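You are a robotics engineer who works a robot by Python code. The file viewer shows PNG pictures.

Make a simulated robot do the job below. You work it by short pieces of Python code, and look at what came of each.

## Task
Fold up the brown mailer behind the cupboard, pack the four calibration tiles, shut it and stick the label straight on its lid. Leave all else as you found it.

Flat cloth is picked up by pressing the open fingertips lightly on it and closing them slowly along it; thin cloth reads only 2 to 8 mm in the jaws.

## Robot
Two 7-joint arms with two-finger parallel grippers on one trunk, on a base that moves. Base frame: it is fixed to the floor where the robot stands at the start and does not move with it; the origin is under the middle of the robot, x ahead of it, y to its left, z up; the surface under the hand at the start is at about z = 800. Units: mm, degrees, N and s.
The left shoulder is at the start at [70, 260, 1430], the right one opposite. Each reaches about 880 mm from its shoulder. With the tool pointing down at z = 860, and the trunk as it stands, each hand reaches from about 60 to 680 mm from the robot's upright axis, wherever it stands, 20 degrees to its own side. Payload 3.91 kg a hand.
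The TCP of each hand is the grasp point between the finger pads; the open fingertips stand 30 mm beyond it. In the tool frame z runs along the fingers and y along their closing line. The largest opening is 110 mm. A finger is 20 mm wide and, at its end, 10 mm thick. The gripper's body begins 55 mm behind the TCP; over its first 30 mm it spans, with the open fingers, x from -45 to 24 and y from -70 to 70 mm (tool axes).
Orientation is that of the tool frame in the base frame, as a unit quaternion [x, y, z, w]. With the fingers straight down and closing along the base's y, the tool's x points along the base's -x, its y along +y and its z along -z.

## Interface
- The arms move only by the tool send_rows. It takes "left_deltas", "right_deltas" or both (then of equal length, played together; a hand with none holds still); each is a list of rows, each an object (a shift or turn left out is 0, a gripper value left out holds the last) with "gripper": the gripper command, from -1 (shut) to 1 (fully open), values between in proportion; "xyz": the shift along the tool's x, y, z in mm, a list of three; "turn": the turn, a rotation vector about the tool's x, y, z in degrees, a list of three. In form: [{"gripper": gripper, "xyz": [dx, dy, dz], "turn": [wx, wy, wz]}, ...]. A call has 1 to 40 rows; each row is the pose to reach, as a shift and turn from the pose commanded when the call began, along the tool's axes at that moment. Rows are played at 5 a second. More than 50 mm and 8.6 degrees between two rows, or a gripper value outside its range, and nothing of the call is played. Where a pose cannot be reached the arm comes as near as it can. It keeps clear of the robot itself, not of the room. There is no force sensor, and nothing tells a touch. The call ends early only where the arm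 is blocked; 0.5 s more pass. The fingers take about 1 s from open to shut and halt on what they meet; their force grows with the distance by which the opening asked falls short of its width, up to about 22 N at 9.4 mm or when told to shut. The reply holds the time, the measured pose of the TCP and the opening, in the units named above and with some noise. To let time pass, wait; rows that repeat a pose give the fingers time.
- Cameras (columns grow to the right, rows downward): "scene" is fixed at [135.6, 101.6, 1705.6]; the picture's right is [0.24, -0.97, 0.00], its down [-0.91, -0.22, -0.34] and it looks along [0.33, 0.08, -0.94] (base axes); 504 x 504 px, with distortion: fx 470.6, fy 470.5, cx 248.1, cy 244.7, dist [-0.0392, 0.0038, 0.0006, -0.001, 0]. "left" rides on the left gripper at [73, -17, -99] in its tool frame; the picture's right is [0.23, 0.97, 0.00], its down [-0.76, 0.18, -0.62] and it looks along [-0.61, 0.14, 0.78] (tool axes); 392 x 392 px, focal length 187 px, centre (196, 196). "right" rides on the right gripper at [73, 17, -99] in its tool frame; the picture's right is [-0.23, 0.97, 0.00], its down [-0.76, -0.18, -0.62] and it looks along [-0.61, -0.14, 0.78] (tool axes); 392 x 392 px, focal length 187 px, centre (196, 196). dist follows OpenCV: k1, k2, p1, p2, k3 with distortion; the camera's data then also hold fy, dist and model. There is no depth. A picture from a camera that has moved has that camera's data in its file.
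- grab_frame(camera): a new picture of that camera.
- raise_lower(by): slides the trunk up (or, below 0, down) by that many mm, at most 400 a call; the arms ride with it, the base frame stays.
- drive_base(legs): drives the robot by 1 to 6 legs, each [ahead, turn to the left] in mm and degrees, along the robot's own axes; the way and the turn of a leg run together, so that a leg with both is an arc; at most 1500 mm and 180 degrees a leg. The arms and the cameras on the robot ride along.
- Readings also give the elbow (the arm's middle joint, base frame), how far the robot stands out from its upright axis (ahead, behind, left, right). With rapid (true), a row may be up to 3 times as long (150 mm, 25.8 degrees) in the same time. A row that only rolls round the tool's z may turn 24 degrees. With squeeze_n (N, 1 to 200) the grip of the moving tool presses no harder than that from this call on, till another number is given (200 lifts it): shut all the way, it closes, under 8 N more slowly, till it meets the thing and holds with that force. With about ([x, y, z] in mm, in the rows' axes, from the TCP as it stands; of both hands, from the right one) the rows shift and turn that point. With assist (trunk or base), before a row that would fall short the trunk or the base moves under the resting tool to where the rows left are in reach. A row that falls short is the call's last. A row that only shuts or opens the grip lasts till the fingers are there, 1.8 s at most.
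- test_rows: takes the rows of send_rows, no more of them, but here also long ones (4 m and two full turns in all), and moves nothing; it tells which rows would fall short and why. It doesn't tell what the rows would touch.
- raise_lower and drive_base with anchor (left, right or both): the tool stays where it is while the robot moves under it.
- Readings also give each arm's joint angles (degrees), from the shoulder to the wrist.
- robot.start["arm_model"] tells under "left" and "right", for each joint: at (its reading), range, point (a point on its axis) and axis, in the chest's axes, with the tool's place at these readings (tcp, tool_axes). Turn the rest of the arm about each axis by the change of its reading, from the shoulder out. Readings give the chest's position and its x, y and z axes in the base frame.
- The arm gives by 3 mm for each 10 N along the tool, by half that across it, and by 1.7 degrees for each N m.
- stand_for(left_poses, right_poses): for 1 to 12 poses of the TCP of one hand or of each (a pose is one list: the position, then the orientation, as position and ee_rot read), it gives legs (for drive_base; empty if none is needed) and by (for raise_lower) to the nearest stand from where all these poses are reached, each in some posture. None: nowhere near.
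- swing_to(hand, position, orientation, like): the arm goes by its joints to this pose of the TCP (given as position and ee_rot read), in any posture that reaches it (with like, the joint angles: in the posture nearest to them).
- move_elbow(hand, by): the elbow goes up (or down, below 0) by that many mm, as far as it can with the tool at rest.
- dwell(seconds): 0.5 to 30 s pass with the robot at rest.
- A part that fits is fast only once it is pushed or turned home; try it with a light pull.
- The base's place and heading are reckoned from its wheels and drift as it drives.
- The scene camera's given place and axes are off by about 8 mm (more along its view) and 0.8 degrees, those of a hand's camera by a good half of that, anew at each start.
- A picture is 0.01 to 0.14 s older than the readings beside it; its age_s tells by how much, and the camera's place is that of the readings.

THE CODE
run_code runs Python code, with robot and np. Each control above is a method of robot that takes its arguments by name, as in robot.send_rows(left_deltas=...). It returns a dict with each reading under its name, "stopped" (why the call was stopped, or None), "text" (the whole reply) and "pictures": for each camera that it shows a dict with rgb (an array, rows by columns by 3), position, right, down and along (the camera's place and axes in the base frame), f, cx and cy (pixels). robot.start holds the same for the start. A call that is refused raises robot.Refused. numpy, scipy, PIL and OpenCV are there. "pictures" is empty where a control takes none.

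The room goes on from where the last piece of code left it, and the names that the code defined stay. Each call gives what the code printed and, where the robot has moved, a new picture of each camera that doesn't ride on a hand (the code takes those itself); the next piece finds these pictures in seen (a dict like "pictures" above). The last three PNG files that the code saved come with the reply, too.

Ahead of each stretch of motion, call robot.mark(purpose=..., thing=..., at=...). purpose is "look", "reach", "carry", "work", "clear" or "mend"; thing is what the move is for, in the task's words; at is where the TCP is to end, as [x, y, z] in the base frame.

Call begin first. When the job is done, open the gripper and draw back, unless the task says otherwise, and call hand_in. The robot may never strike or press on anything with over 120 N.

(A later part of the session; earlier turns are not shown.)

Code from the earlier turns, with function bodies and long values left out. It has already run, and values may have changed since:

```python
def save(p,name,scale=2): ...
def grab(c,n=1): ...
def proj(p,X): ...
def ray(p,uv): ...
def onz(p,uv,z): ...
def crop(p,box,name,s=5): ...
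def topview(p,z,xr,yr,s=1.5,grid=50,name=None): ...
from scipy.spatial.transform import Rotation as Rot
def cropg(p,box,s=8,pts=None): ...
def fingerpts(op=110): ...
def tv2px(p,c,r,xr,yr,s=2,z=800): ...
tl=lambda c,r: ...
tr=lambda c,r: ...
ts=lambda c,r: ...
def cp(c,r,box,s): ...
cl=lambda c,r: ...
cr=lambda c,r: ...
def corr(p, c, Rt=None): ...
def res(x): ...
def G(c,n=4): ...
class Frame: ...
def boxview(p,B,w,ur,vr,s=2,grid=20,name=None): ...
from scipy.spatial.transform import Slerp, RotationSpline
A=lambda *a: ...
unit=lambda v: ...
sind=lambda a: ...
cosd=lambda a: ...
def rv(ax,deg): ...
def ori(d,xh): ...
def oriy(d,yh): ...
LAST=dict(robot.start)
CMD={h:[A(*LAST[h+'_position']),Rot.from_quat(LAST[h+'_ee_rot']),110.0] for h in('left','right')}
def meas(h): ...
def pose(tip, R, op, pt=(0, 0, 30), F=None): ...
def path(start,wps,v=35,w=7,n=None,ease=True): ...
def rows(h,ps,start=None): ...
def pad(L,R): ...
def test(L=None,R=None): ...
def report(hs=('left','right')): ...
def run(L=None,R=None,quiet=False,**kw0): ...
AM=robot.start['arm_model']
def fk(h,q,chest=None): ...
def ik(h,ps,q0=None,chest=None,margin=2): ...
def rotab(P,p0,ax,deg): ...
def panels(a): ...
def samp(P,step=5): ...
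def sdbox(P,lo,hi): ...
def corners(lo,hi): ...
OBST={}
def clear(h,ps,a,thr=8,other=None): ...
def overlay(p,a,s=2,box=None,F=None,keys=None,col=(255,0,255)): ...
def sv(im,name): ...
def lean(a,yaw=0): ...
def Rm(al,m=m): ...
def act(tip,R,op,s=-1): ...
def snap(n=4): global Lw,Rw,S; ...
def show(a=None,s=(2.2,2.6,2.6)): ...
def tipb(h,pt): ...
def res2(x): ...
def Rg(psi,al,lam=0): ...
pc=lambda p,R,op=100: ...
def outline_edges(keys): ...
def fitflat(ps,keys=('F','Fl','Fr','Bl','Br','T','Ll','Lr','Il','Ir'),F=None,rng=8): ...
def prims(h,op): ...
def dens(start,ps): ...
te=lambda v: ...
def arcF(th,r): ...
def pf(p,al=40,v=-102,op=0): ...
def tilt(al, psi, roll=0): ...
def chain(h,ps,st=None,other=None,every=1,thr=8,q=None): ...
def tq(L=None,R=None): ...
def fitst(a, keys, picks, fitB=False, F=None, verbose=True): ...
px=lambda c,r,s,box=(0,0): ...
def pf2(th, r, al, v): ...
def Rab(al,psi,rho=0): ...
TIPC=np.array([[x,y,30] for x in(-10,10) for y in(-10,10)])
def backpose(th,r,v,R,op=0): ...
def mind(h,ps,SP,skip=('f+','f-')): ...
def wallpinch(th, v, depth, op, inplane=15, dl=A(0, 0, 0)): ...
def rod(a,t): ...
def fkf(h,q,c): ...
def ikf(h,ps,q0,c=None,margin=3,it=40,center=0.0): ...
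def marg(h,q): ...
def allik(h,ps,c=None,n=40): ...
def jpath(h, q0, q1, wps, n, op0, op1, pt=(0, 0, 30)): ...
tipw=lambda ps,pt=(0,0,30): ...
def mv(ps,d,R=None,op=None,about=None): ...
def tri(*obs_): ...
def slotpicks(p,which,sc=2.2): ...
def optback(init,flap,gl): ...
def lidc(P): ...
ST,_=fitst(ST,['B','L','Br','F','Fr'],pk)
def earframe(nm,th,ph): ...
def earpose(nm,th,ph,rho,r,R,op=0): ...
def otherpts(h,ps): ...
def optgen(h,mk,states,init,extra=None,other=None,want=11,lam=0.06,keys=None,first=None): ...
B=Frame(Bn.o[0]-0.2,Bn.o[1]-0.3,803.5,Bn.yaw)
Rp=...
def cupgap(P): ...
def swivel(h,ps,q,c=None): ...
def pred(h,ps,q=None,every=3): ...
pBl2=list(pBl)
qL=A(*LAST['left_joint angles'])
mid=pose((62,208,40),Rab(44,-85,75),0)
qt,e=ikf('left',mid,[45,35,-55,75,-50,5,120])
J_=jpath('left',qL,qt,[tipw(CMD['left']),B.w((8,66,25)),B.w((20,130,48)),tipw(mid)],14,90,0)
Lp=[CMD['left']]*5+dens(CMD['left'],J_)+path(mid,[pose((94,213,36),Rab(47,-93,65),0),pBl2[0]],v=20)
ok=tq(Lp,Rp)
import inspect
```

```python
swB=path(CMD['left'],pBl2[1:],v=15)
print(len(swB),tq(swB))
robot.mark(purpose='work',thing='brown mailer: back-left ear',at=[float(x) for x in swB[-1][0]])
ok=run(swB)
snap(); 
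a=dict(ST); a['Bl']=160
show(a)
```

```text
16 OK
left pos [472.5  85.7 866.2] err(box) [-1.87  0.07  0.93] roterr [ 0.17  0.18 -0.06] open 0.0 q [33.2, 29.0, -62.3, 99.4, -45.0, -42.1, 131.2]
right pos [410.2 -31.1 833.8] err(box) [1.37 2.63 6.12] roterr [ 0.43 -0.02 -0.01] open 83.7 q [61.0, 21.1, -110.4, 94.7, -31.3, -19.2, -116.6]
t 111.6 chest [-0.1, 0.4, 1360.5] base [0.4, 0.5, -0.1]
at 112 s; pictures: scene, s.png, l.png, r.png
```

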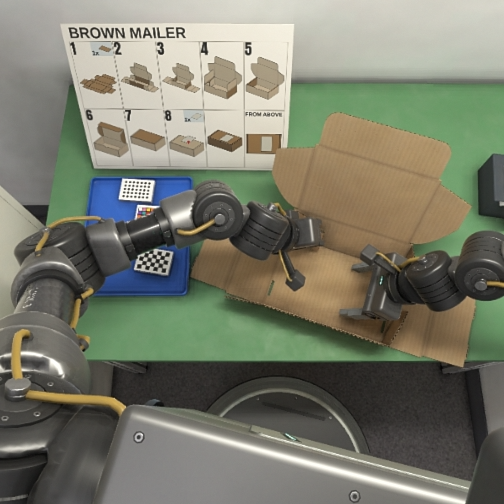

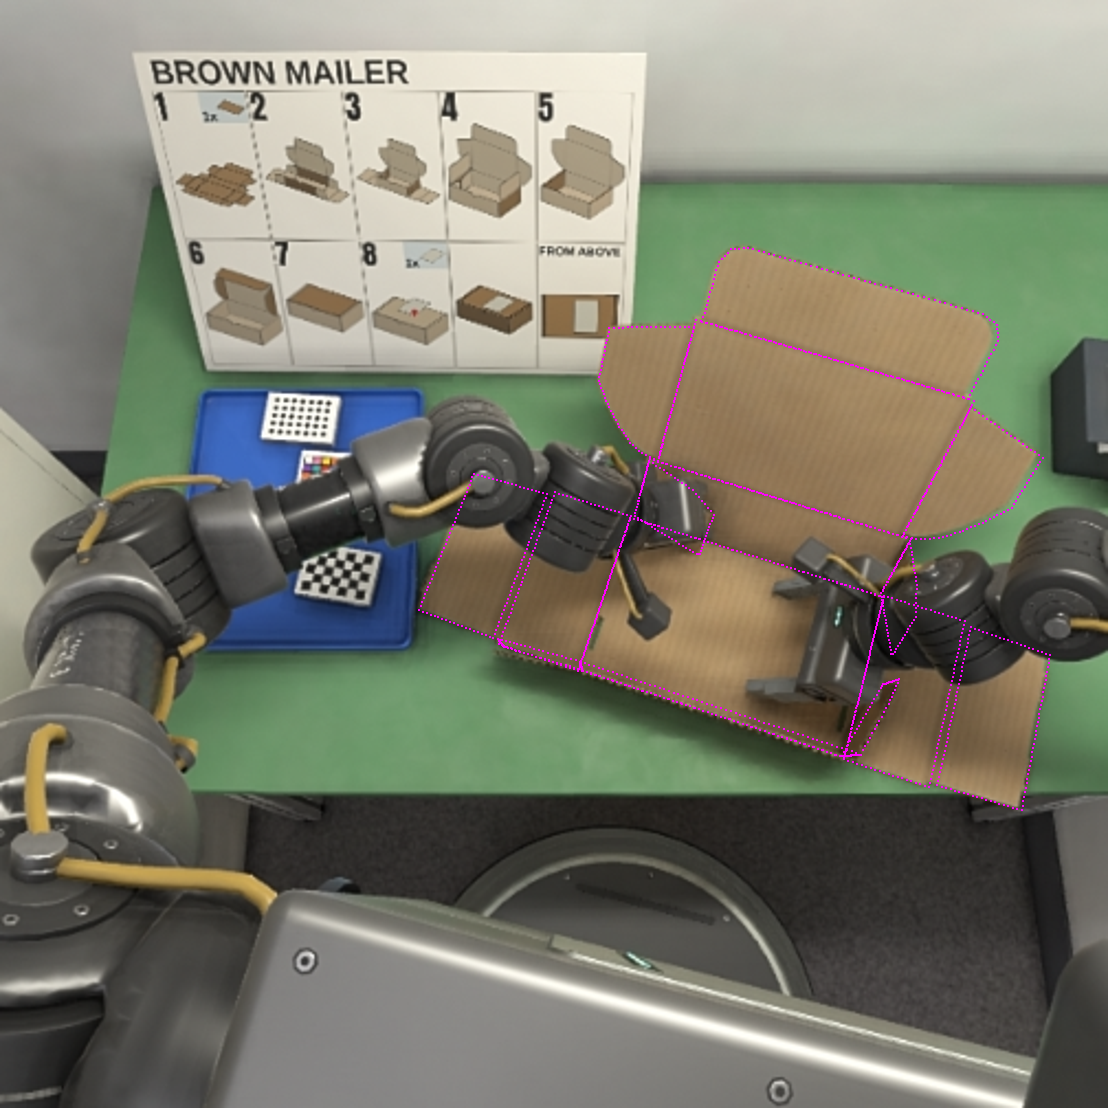

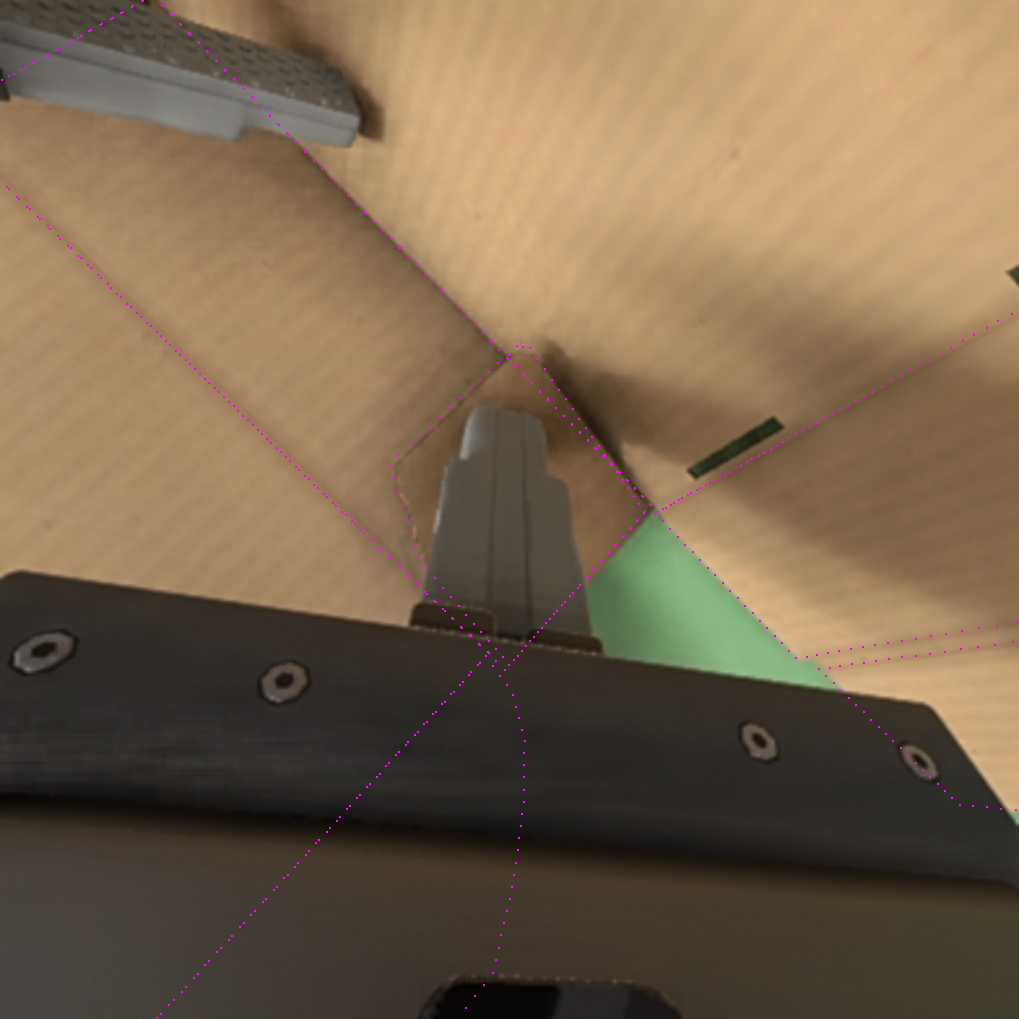

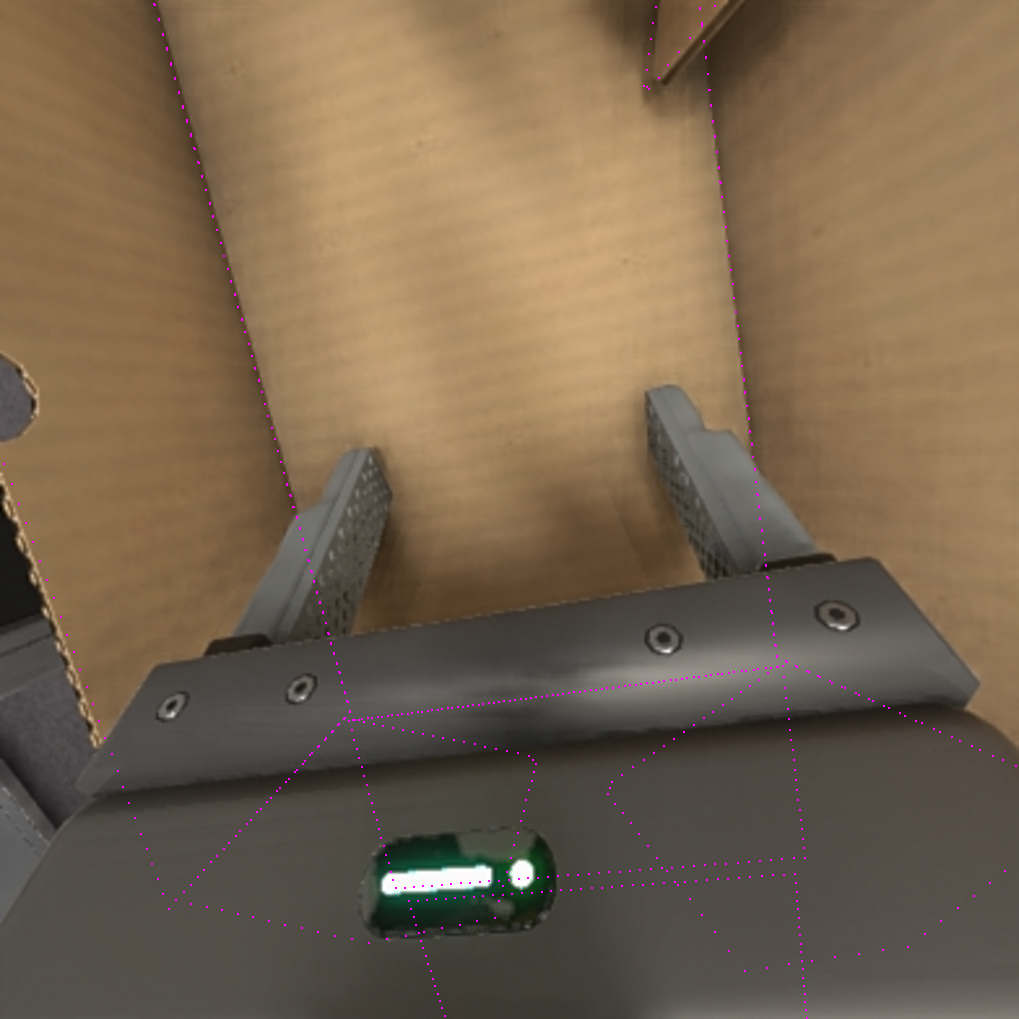

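```python
def eartool(nm,th,ph,lam):
    o,er,ee,ni=earframe(nm,th,ph); d=-(er*cosd(lam)+ee*sind(lam)); return ori(d,ee)
TH1=86; PH=100; LAM=25; th0=ST['B']
o,er,ee,ni=earframe('Bl',TH1,PH)
c=o+ee*52; c=c-er*(c[2]/er[2])
earF=pose(c,eartool('Bl',TH1,PH,LAM),-1,(10,0,30))
CRB=A(76.5,0,-1.5)
def wallrot(ps,dth,op=None): return mv(ps,(0,0,0),rv((0,-1,0),dth),op,about=CRB)
earP=wallrot(earF,th0-TH1,44)
o,er,ee,ni=earframe('Bl',th0,PH)
print('final corner',c.round(1),'pinch tip',B.b(tipw(earP)).round(1),(B.R.inv()*earP[1]).as_matrix()[:,2].round(2))
a=dict(ST,Bl=90)
print(clear('left',earP,a,other=CMD['right']))
print(clear('left',earF,dict(ST,Bl=PH,B=TH1),other=CMD['right']))
# release path
R0=B.R.inv()*CMD['left'][1]; R1=B.R.inv()*earP[1]; sl=Slerp([0,1],Rot.concatenate([R0,R1]))
w1=earpose('Bl',th0,140,58,30,sl(0.25))
w2=earpose('Bl',th0,118,70,18,sl(0.6))
w3=mv(earP,ee*44+er*5,op=14)
w4=mv(earP,ee*26+er*2,op=44)
wp=[w1,w2,w3,w4,earP]
for p_,ph_ in zip(wp,(140,118,90,90,90)): print(B.b(tipw(p_)).round(),clear('left',p_,dict(ST,Bl=ph_),other=CMD['right']))
toP=path(CMD['left'],wp,v=20,w=6)
print(len(toP),tq(toP)); q=pred('left',toP+[wallrot(earP,d) for d in (7,14,TH1-th0)])
```

```text
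final corner [ 25.3 108.5   0. ] pinch tip [ 38.9 110.   17.9] [ 0.    0.07 -1.  ]
[]
['f+/table 2', 'f+/base 3', 'f+/Bl -0', 'f+/Ol 3', 'f-/table 2', 'f-/base 2', 'f-/Bl 0', 'k+/Bl -0', 'k-/Bl 0', 'cam/F 3']
[47. 81. 45.] ['f+/Bl 8', 'f-/Bl 2']
[22. 96. 43.] ['f-/Bl 2']
[  1. 102.  40.] ['f+/Bl 6', 'body/other 21']
[ 16. 106.  30.] ['body/other 24']
[ 39. 110.  18.] []
11 OK
   0 [ 35.  29. -62. 100. -51. -44. 136.] [ 278.  417. 1085.] 0.0
   3 [ 42.  24. -65. 100. -77. -45. 154.] [ 318.  391. 1105.] 0.0
   6 [ 59.  18. -91.  95. -81. -32. 169.] [ 388.  345. 1172.] 7.6
   9 [ 63.  13. -96.  85. -79. -27. 166.] [ 401.  318. 1185.] 0.0
   12 [  59.   16. -100.   93.  -71.  -45.  168.] [ 387.  336. 1167.] 0.0
   13 [  57.   17. -101.   96.  -68.  -54.  168.] [ 378.  344. 1155.] 0.0
  min cupboard gap 159 max err 9.7
at 112 s; pictures: scene
```

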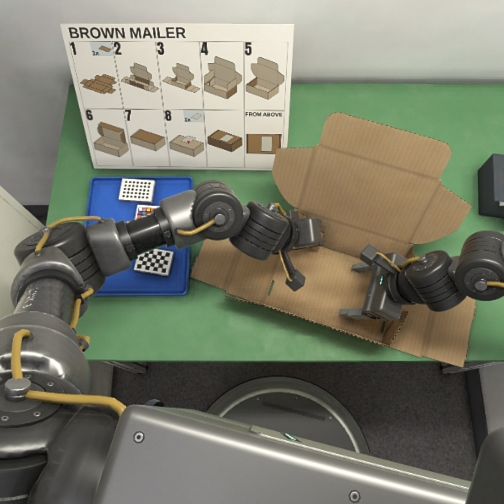

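```python
print(AM['left']['range'])
for PH,LAM in ((110,21),(114,21),(110,25)):
    o,er,ee,ni=earframe('Bl',TH1,PH)
    c=o+ee*50; c=c-er*(c[2]/er[2])
    earF=pose(c,eartool('Bl',TH1,PH,LAM),-1,(10,0,30))
    earP=wallrot(earF,th0-TH1,62)
    o,er,ee,ni=earframe('Bl',th0,PH)
    print(PH,LAM,'final corner',c.round(1),'pinch tip',B.b(tipw(earP)).round(1),(B.R.inv()*earP[1]).as_matrix()[:,2].round(2))
    print(clear('left',earP,dict(ST,Bl=90),other=CMD['right'],thr=12))
    print(clear('left',earF,dict(ST,Bl=PH,B=TH1),other=CMD['right'],thr=12))
    q=pred('left',path(CMD['left'],[earP])+[wallrot(earP,d) for d in (7,14,TH1-th0)],every=4)
```

```text
[[-66.0, 170.0], [-23.0, 147.0], [-147.0, 147.0], [2.0, 144.0], [-84.0, 84.0], [-115.0, 115.0], [-172.0, 172.0]]
110 21 final corner [ 29.5 100.4   0. ] pinch tip [ 42.4 103.6  15.9] [-0.08  0.12 -0.99]
['f+/Bl 6', 'f-/base 11', 'k+/Bl 6', 'body2/other 20']
['f+/table 2', 'f+/base 2', 'f+/Bl -0', 'f+/Ol 9', 'f-/table 2', 'f-/base 3', 'f-/Bl 0', 'k+/Bl -0', 'k-/Bl 0', 'body2/other 21', 'cam/F 10']
   0 [ 35.  27. -62.  98. -52. -44. 136.] [ 283.  409. 1084.] 0.0
   4 [ 55.  15. -82.  81. -80. -34. 165.] [ 379.  327. 1151.] 0.0
   8 [ 52.  14. -84.  84. -81. -47. 169.] [ 368.  321. 1133.] 8.0
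   9 [ 47.  15. -80.  88. -81. -58. 169.] [ 346.  329. 1110.] 4.3
  min cupboard gap 168 max err 8.0
114 21 final corner [30.8 97.2  0. ] pinch tip [ 43.5 101.   15.6] [-0.09  0.15 -0.99]
['f+/Bl 1', 'f-/table 11', 'f-/base 10', 'f-/B 12', 'k+/Bl 1', 'body2/other 15', 'cam/other 15', 'wrist/other 24']
['f+/table 2', 'f+/base 2', 'f+/Bl -0', 'f+/Ol 10', 'f-/table 2', 'f-/base 4', 'f-/Bl 0', 'k+/Bl -0', 'k-/Bl 0', 'body2/other 12', 'wrist/other 22']
   0 [ 35.  27. -62.  98. -51. -44. 136.] [ 281.  410. 1083.] 0.0
   4 [ 51.  16. -76.  83. -80. -39. 165.] [ 365.  335. 1134.] 0.0
   8 [ 57.  10. -88.  75. -81. -34. 169.] [ 388.  298. 1157.] 15.1
   10 [ 45.  14. -77.  86. -81. -60. 169.] [ 338.  324. 1100.] 10.4
  min cupboard gap 167 max err 15.4
110 25 final corner [ 29.5 100.4   0. ] pinch tip [ 42.5 103.5  16.6] [-0.01  0.14 -0.99]
['f+/Bl 6', 'k+/Bl 6', 'body2/other 17']
['f+/table 2', 'f+/base 2', 'f+/Bl -0', 'f+/Ol 10', 'f-/table 2', 'f-/base 3', 'f-/Bl 0', 'k+/Bl -0', 'k-/Bl 0', 'body2/other 21', 'cam/F 1']
   0 [ 35.  27. -62.  98. -52. -44. 136.] [ 282.  409. 1083.] 0.0
   4 [ 55.  15. -83.  84. -80. -38. 167.] [ 377.  329. 1149.] 0.0
   8 [ 50.  14. -83.  86. -81. -53. 169.] [ 358.  324. 1122.] 10.5
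   9 [ 45.  15. -79.  89. -81. -65. 169.] [ 336.  329. 1099.] 4.9
  min cupboard gap 168 max err 11.5
at 112 s; pictures: none, as the robot has not moved
```

```python
for PH,LAM in ((96,22),(103,22)):
    o,er,ee,ni=earframe('Bl',TH1,PH)
    c=o+ee*50; c=c-er*(c[2]/er[2])
    earF=pose(c,eartool('Bl',TH1,PH,LAM),-1,(10,0,30))
    earP=wallrot(earF,th0-TH1,50)
    print(PH,'P'); swivel('left',earP,A(63,13,-96,85,-79,-27,160)); print('F'); swivel('left',earF,A(57,17,-101,96,-68,-54,160))
    print('roll'); swivel('left',mv(earF,(0,0,0),rv((1,0,0),-8),about=A(0,121,-3)),A(57,17,-101,96,-68,-54,160))
```

```text
96 P
   [  14.  -12.    0.   86.  -49. -109.   51.] [ 190.  181. 1009.] gap 367
   [ 60.  14. -90.  79. -80. -26. 154.] [ 394.  322. 1173.] gap 278
   [  68.   13. -105.   81.  -70.  -17.  159.] [ 414.  316. 1210.] gap 289
   [  75.   10. -120.   84.  -59.  -10.  166.] [ 430.  298. 1249.] gap 310
F
   [ 16.  10. -30.  94. -74. -83. 105.] [ 201.  308. 1007.] gap 247
   [ 26.  15. -45.  92. -82. -75. 127.] [ 250.  335. 1035.] gap 232
   [ 34.  18. -60.  93. -80. -67. 139.] [ 288.  354. 1064.] gap 223
   [ 43.  20. -75.  94. -75. -60. 147.] [ 324.  363. 1098.] gap 222
   [ 52.  20. -90.  95. -69. -54. 155.] [ 357.  362. 1134.] gap 231
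   [  61.   18. -105.   96.  -63.  -47.  163.] [ 388.  350. 1173.] gap 250
roll
   [  7.   5. -15.  98. -60. -80.  79.] [149. 286. 990.] gap 256
   [ 16.  14. -30.  96. -72. -72. 106.] [ 200.  336. 1012.] gap 219
   [ 24.  20. -45.  96. -71. -65. 120.] [ 238.  370. 1039.] gap 195
   [ 33.  24. -60.  97. -67. -59. 129.] [ 275.  392. 1069.] gap 183
   [ 42.  26. -75.  98. -62. -53. 138.] [ 310.  402. 1103.] gap 181
   [ 51.  27. -90.  98. -56. -48. 146.] [ 343.  402. 1139.] gap 188
   [  60.   25. -105.   99.  -49.  -44.  153.] [ 375.  392. 1176.] gap 206
   [  69.   21. -120.  100.  -42.  -40.  161.] [ 403.  369. 1216.] gap 235
103 P
   [  16.  -13.    0.   82.  -57. -111.   66.] [ 201.  177. 1014.] gap 374
   [  14.   -6.  -15.   87.  -23. -107.   45.] [ 189.  210. 1004.] gap 339
   [  67.   10. -105.   79.  -73.  -18.  167.] [ 415.  297. 1208.] gap 308
F
   [ 17.   7. -30.  92. -74. -87. 112.] [ 203.  293. 1007.] gap 262
   [ 10.  10. -45.  99.  17. -88.  37.] [158. 307. 994.] gap 238
   [ 43.  17. -75.  91. -81. -62. 159.] [ 330.  343. 1096.] gap 243
   [ 52.  17. -90.  92. -75. -54. 166.] [ 362.  342. 1133.] gap 252
roll
   [ 17.  12. -30.  94. -76. -76. 116.] [ 206.  321. 1011.] gap 235
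   [ 25.  17. -45.  94. -76. -68. 131.] [ 246.  353. 1037.] gap 213
   [ 34.  22. -60.  95. -72. -61. 141.] [ 283.  374. 1068.] gap 202
   [ 43.  24. -75.  96. -67. -55. 149.] [ 318.  385. 1102.] gap 200
   [ 52.  24. -90.  97. -61. -50. 157.] [ 351.  384. 1138.] gap 208
   [  61.   22. -105.   98.  -55.  -45.  165.] [ 382.  373. 1177.] gap 226
at 112 s; pictures: none, as the robot has not moved
```

```python
PH,LAM=97,22
o,er,ee,ni=earframe('Bl',TH1,PH)
c=o+ee*50; c=c-er*(c[2]/er[2])
earF=pose(c,eartool('Bl',TH1,PH,LAM),-1,(10,0,30))
earP=wallrot(earF,th0-TH1,44)
o,er,ee,ni=earframe('Bl',th0,PH)
R0=B.R.inv()*CMD['left'][1]; R1=B.R.inv()*earP[1]; sl=Slerp([0,1],Rot.concatenate([R0,R1]))
w1=earpose('Bl',th0,140,58,30,sl(0.25))
w2=earpose('Bl',th0,118,70,18,sl(0.55))
w3=mv(earP,ee*47+er*5,op=14); w3=pose(B.b(tipw(w3)),sl(0.9),14)
w4=mv(earP,ee*32+er*2,op=44)
wp=[w1,w2,w3,w4,earP]
for p_,ph_ in zip(wp,(140,118,90,90,90)): print(B.b(tipw(p_)).round(),clear('left',p_,dict(ST,Bl=ph_),other=CMD['right']))
toP=path(CMD['left'],wp[:4],v=14,w=6)+[mv(earP,ee*16,op=44),earP]
print(len(toP),tq(toP), tq(toP+[wallrot(earP,d) for d in (7,14,TH1-th0)]))
print(clear('left',earF,dict(ST,Bl=PH,B=TH1),other=CMD['right'],thr=12))
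if tq(toP)=='OK':
    LAST.update(robot.dwell(seconds=3.5))
    robot.mark(purpose='reach',thing='brown mailer: back-left ear',at=[float(x) for x in earP[0]])
    ok=run(toP)
    snap(); show(dict(ST,Bl=88))
```

```text
[47. 81. 45.] ['f+/Bl 8', 'f-/Bl 2']
[22. 96. 43.] ['f-/Bl 2']
[  0. 107.  41.] ['f+/Bl 7']
[ 12. 109.  32.] []
[ 40. 113.  17.] []
11 OK OK
['f+/table 2', 'f+/base 2', 'f+/Bl -0', 'f+/Ol 2', 'f-/table 2', 'f-/base 1', 'f-/Bl 0', 'f-/Ol 9', 'k+/Bl -0', 'k-/Bl 0', 'cam/F 8']
left pos [463.9 120.2 850. ] err(box) [ 0.34 -0.5  -0.26] roterr [0.11 0.13 0.01] open 44.7 q [64.0, 13.2, -98.0, 79.5, -75.1, -21.3, 157.4]
right pos [410.2 -31.1 833.8] err(box) [1.37 2.63 6.12] roterr [ 0.43 -0.02 -0.01] open 83.7 q [60.9, 21.1, -110.4, 94.7, -31.3, -19.1, -116.7]
t 117.9 chest [-0.3, 0.5, 1360.8] base [0.4, 0.5, -0.1]
at 118 s; pictures: scene, s.png, l.png, r.png
```

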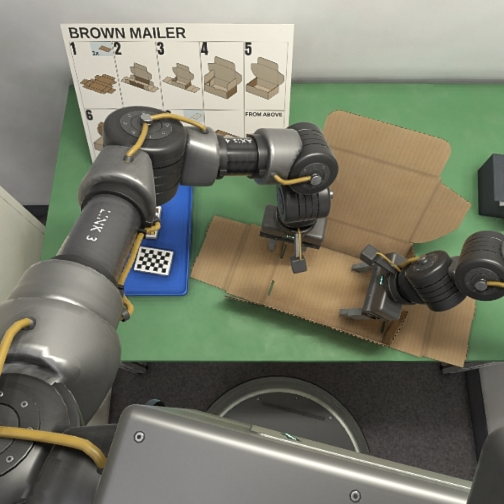

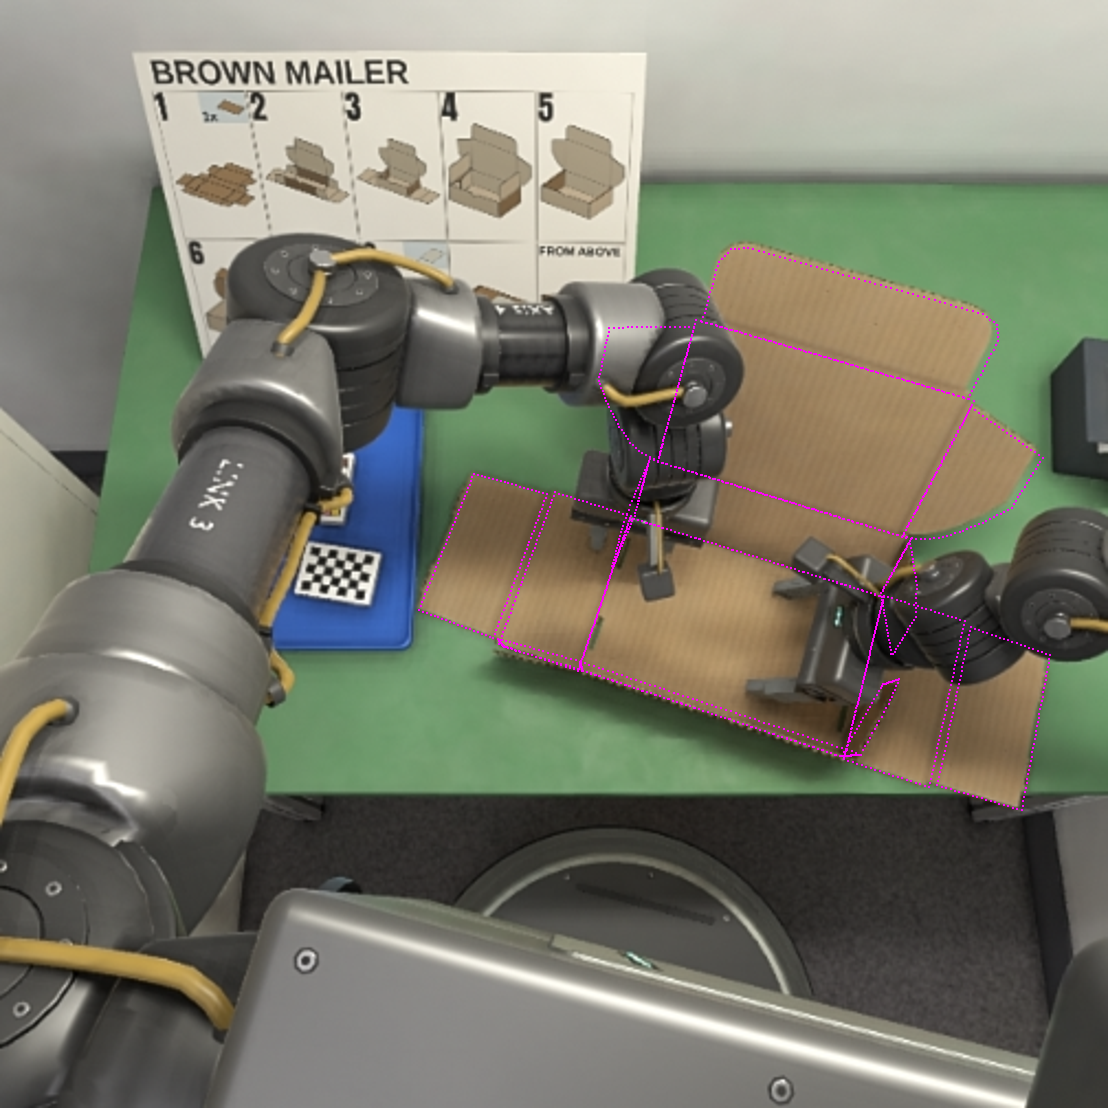

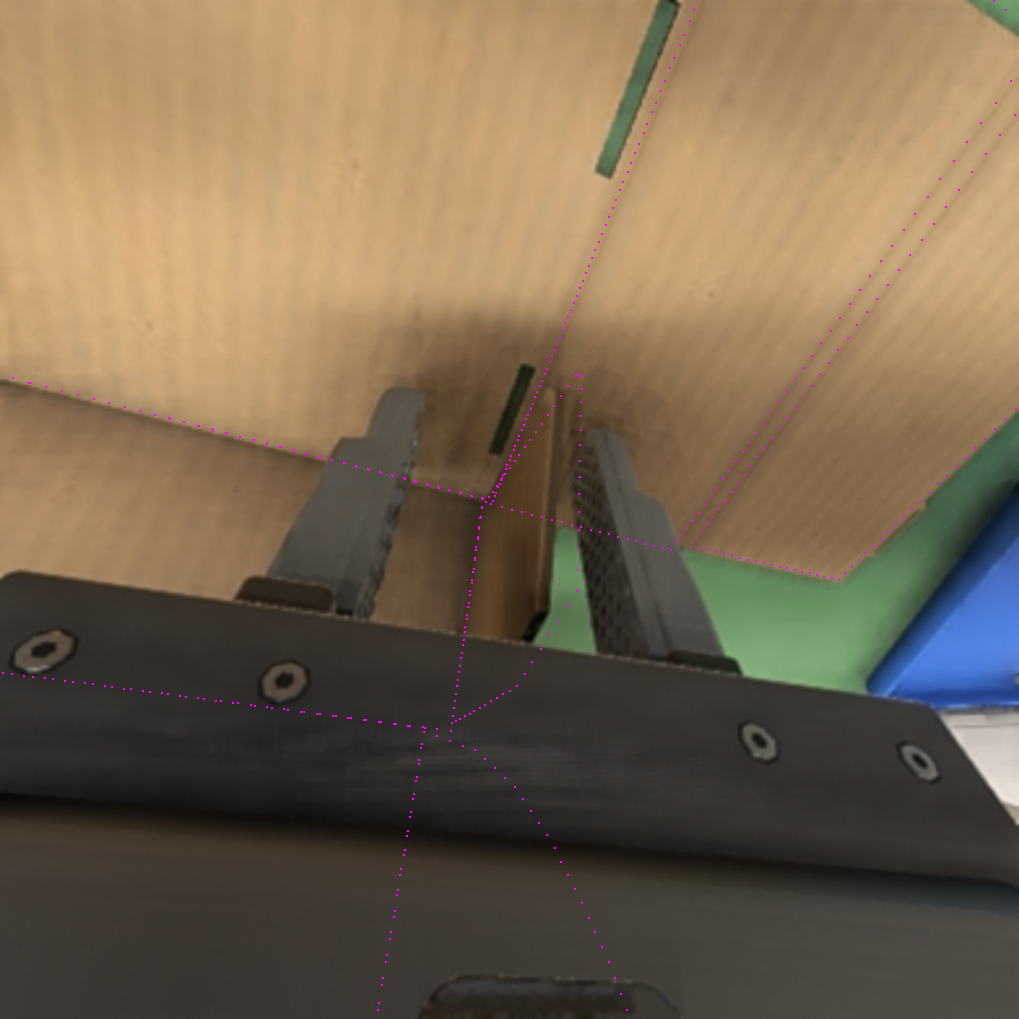

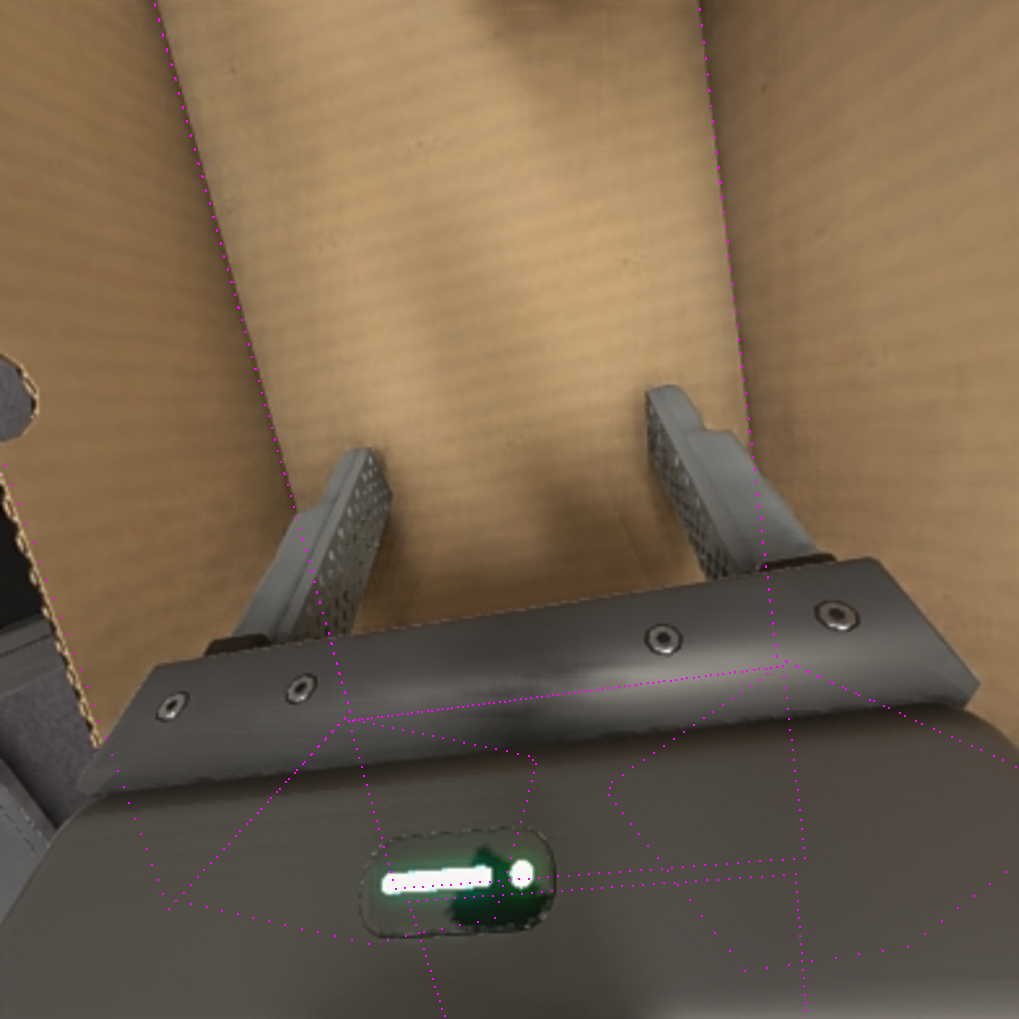

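```python
sv(overlay(Lw,dict(ST,Bl=93,B=63),8,(150,130,290,270)),'l.png')
sv(overlay(S,dict(ST,Bl=93,B=63),5,(290,95,490,290)),'s.png')
sv(cropg(Lw,(170,130,260,260),8),'r.png')
```

```text
at 118 s; pictures: l.png, s.png, r.png
```

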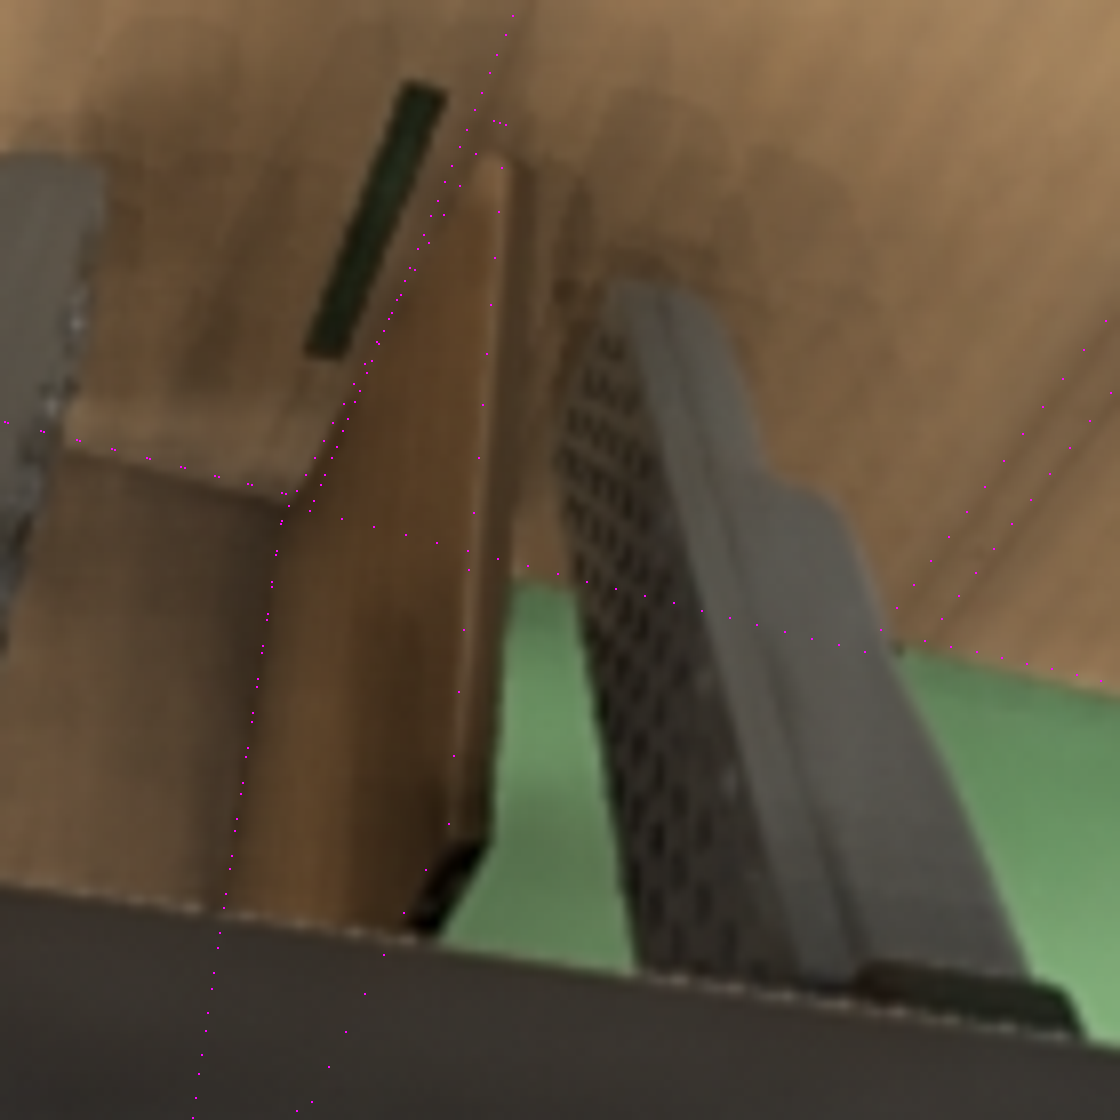

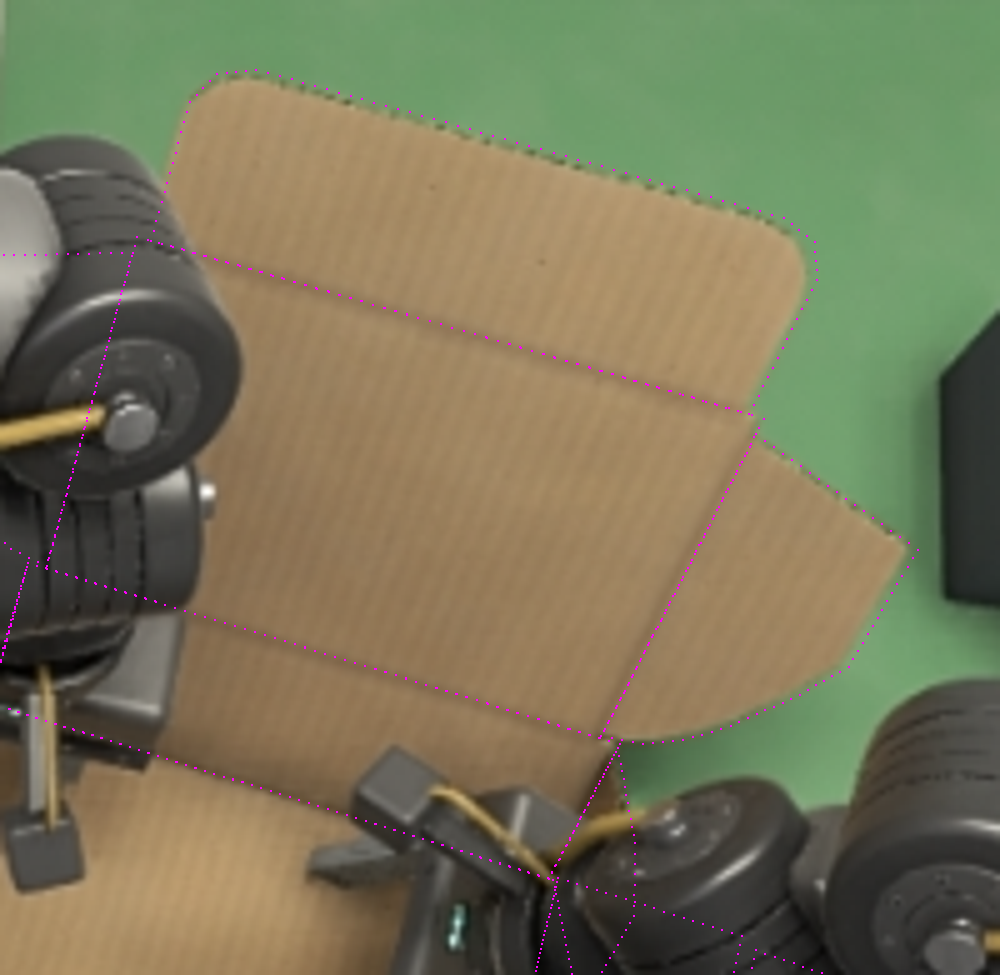

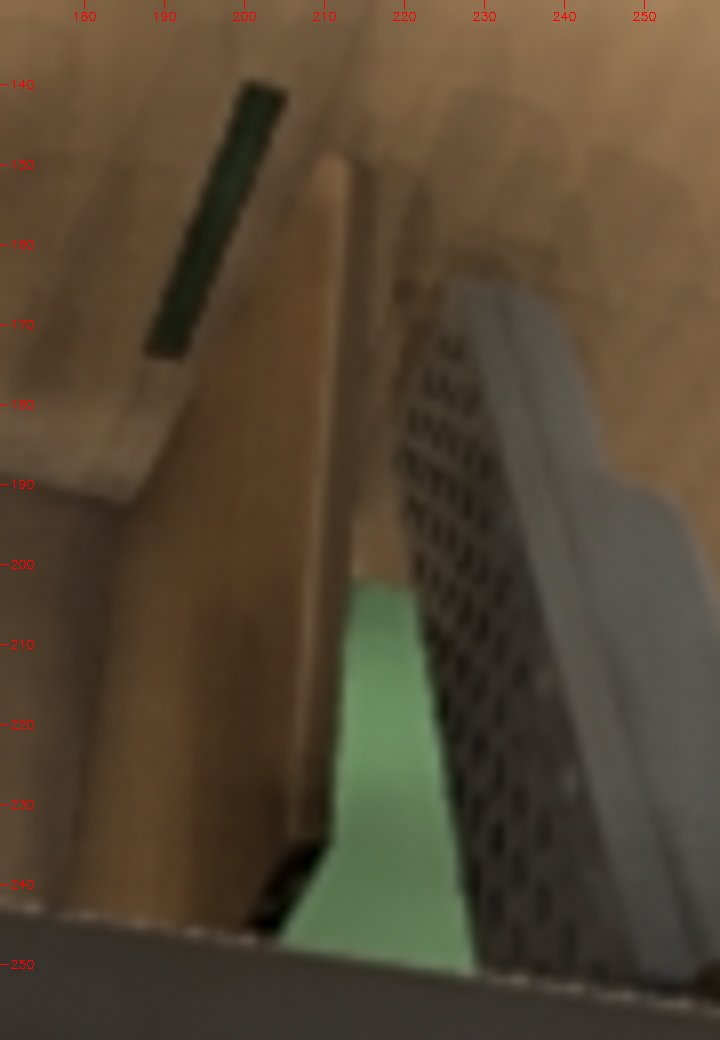

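```python
aa,_=fitst(ST,['B','Bl'],[(Lw,(208,235.5),'Bl',3),(Lw,(213,149),'Bl',4)])
ST['B']=63.0; ST['Bl']=91; th0=63.0
def Rside(al,lam,sv_=-1,cam=1):
    # tool from the side sv_ (-1 right), tilted al from vertical toward the box, leaning lam so the fingers point away from the robot; cam=+1 camera on far side
    z=A(0,-sv_*sind(al),-cosd(al)); zz=z*cosd(lam)+A(1,0,0)*sind(lam); return ori(zz,(cam,0,0))
def sidepose(s,w,al,op,which,u0=-15,lam=18,sv_=-1,cam=1):
    R=Rside(al,lam,sv_,cam); o=max(op,0)/2
    yin=np.sign(R.as_matrix()[:,1]@A(0,-sv_*cosd(al),sind(al)))  # tool-y sign of the upper/inner finger
    y={'uo':yin*(o+10),'up':yin*o,'lp':-yin*o,'mid':0}[which]
    return pose((u0,sv_*(121+s),w),R,op,(-10*cam,y,30))
ROLL=-8; RAX=A(0,121,-3)
rolled=lambda ps,a_:mv(ps,(0,0,0),rv((1,0,0),a_),about=RAX)
pre=sidepose(178,19,46,0,'uo'); a0=sidepose(139,17,46,0,'uo')
st1=dict(ST,B=86,Bl=97,L=2)
print(clear('right',pre,st1,thr=12),clear('right',a0,st1,thr=12))
R0=B.R.inv()*CMD['right'][1]; R1=B.R.inv()*pre[1]; sl=Slerp([0,1],Rot.concatenate([R0,R1]))
r1=mv(CMD['right'],(0,-16,42),op=70)
r2=pose((-5,-88,98),sl(0.2),40); r3=pose((-8,-165,108),sl(0.5),10); r4=pose((-8,-265,80),sl(0.85),0)
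toS=path(CMD['right'],[r1,r2,r3,r4,pre],v=32,w=8)
print(len(toS),tq(R=toS)); q=pred('right',toS)
for i,p_ in enumerate(toS): print(i,B.b(tipw(p_)).round(),clear('right',p_,ST,other=CMD['left']),clear('right',p_,st1,other=earF))
```

```text
{'F': 82.0, 'Fr': 76.0, 'B': 61.9, 'Lr': 3.0, 'L': -0.5, 'Br': 77.8, 'Fl': -2.0, 'Bl': 92.1} [412.6   13.48 803.5 ] -4.84 res [-0.2 -0.4 -0.5  0.4  0.9  0.4]
['f+/table 7'] ['f+/table 5', 'f+/Ir 5', 'f-/Ir 11']
17 OK
   0 [  62.   22. -110.   97.  -33.  -20. -115.] [ 383. -377. 1182.] 0.0
   3 [  65.   32. -105.  110.  -37.  -21. -103.] [ 374. -432. 1213.] 0.0
   6 [  62.   45. -101.  117.  -31.  -18.  -91.] [ 321. -506. 1219.] 0.0
   9 [ 54.  59. -98. 119. -22. -12. -82.] [ 249. -566. 1227.] 0.0
   12 [ 45.  67. -97. 114. -10.  -3. -73.] [ 193. -595. 1234.] 0.0
   15 [ 37.  66. -97. 104.  -0.   4. -66.] [ 176. -593. 1214.] 0.0
   16 [ 35.  65. -97. 100.   2.   6. -64.] [ 175. -589. 1204.] 0.0
  min cupboard gap 956 max err 0.0
0 [  0. -39.  15.] [] []
1 [  0. -47.  34.] [] []
2 [ -1. -57.  56.] [] []
3 [ -3. -70.  80.] [] []
4 [ -5. -85.  97.] [] []
5 [  -6. -103.  101.] [] []
6 [  -7. -124.  105.] [] []
7 [  -8. -146.  107.] [] []
8 [  -8. -168.  108.] [] []
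9 [  -8. -192.  106.] [] []
10 [  -9. -216.  100.] [] []
11 [  -9. -239.   93.] [] []
12 [  -8. -259.   83.] [] []
13 [  -8. -275.   71.] [] []
14 [  -7. -289.   53.] [] []
15 [  -6. -300.   33.] [] []
16 [  -5. -308.   14.] ['f+/table 7'] ['f+/table 7']
at 118 s; pictures: scene
```

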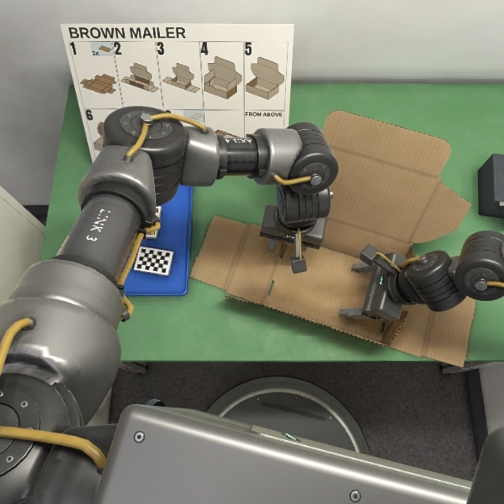

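```python
th0=62.3
earP=wallrot(earF,th0-TH1,30)
robot.mark(purpose='work',thing='brown mailer: pinch back-left ear and stand the back wall upright',at=[float(x) for x in earF[0]])
earC=[earP[0],earP[1],0.]
ok=run([earP,earC,earC])
if ok and LAST['left_opening' if 'left_opening' in LAST else [k for k in LAST if 'left' in k and 'open' in k][0]]<5:
    eF=[earF[0],earF[1],0.]
    ease=lambda s:0.6*s+0.4*(3*s*s-2*s**3)
    Ls=[wallrot(eF,(th0-TH1)*(1-ease(i/9))) for i in range(1,10)]+[eF]*2+[rolled(eF,ROLL*ease(i/6)) for i in range(1,7)]
    print(tq(Ls,toS))
    if tq(Ls,toS)=='OK':
        robot.mark(purpose='reach',thing='brown mailer: right side panel (left hand stands the back wall up and tips the blank)',at=[float(x) for x in pre[0]])
        ok=run(Ls,toS)
snap(); show(st1)
```

```text
left pos [464.8 122.3 851.3] err(box) [-1.77  1.67 -0.88] roterr [ 0.29 -0.15  0.3 ] open 2.7 q [65.2, 11.8, -99.1, 76.1, -75.9, -16.7, 156.4]
right pos [410.2 -31.1 833.8] err(box) [1.37 2.63 6.12] roterr [ 0.43 -0.02 -0.01] open 83.7 q [60.9, 21.1, -110.4, 94.6, -31.3, -19.1, -116.7]
t 119.0 chest [-0.6, 0.8, 1361.0] base [0.4, 0.5, -0.1]
OK
left pos [449.9 126.7 837.2] err(box) [ 0.49 -0.12  1.05] roterr [ 0.68 -0.14 -0.19] open 2.7 q [59.7, 24.3, -103.9, 98.9, -51.4, -45.0, 155.0]
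right pos [ 370.7 -314.3  837.6] err(box) [ 0.67 -1.46  0.33] roterr [-0.08 -0.04  0.15] open 0.0 q [37.1, 64.7, -100.2, 99.8, 3.5, 6.0, -63.5]
t 122.9 chest [-0.5, -0.6, 1361.4] base [0.4, 0.5, -0.1]
at 123 s; pictures: scene, s.png, l.png, r.png
```

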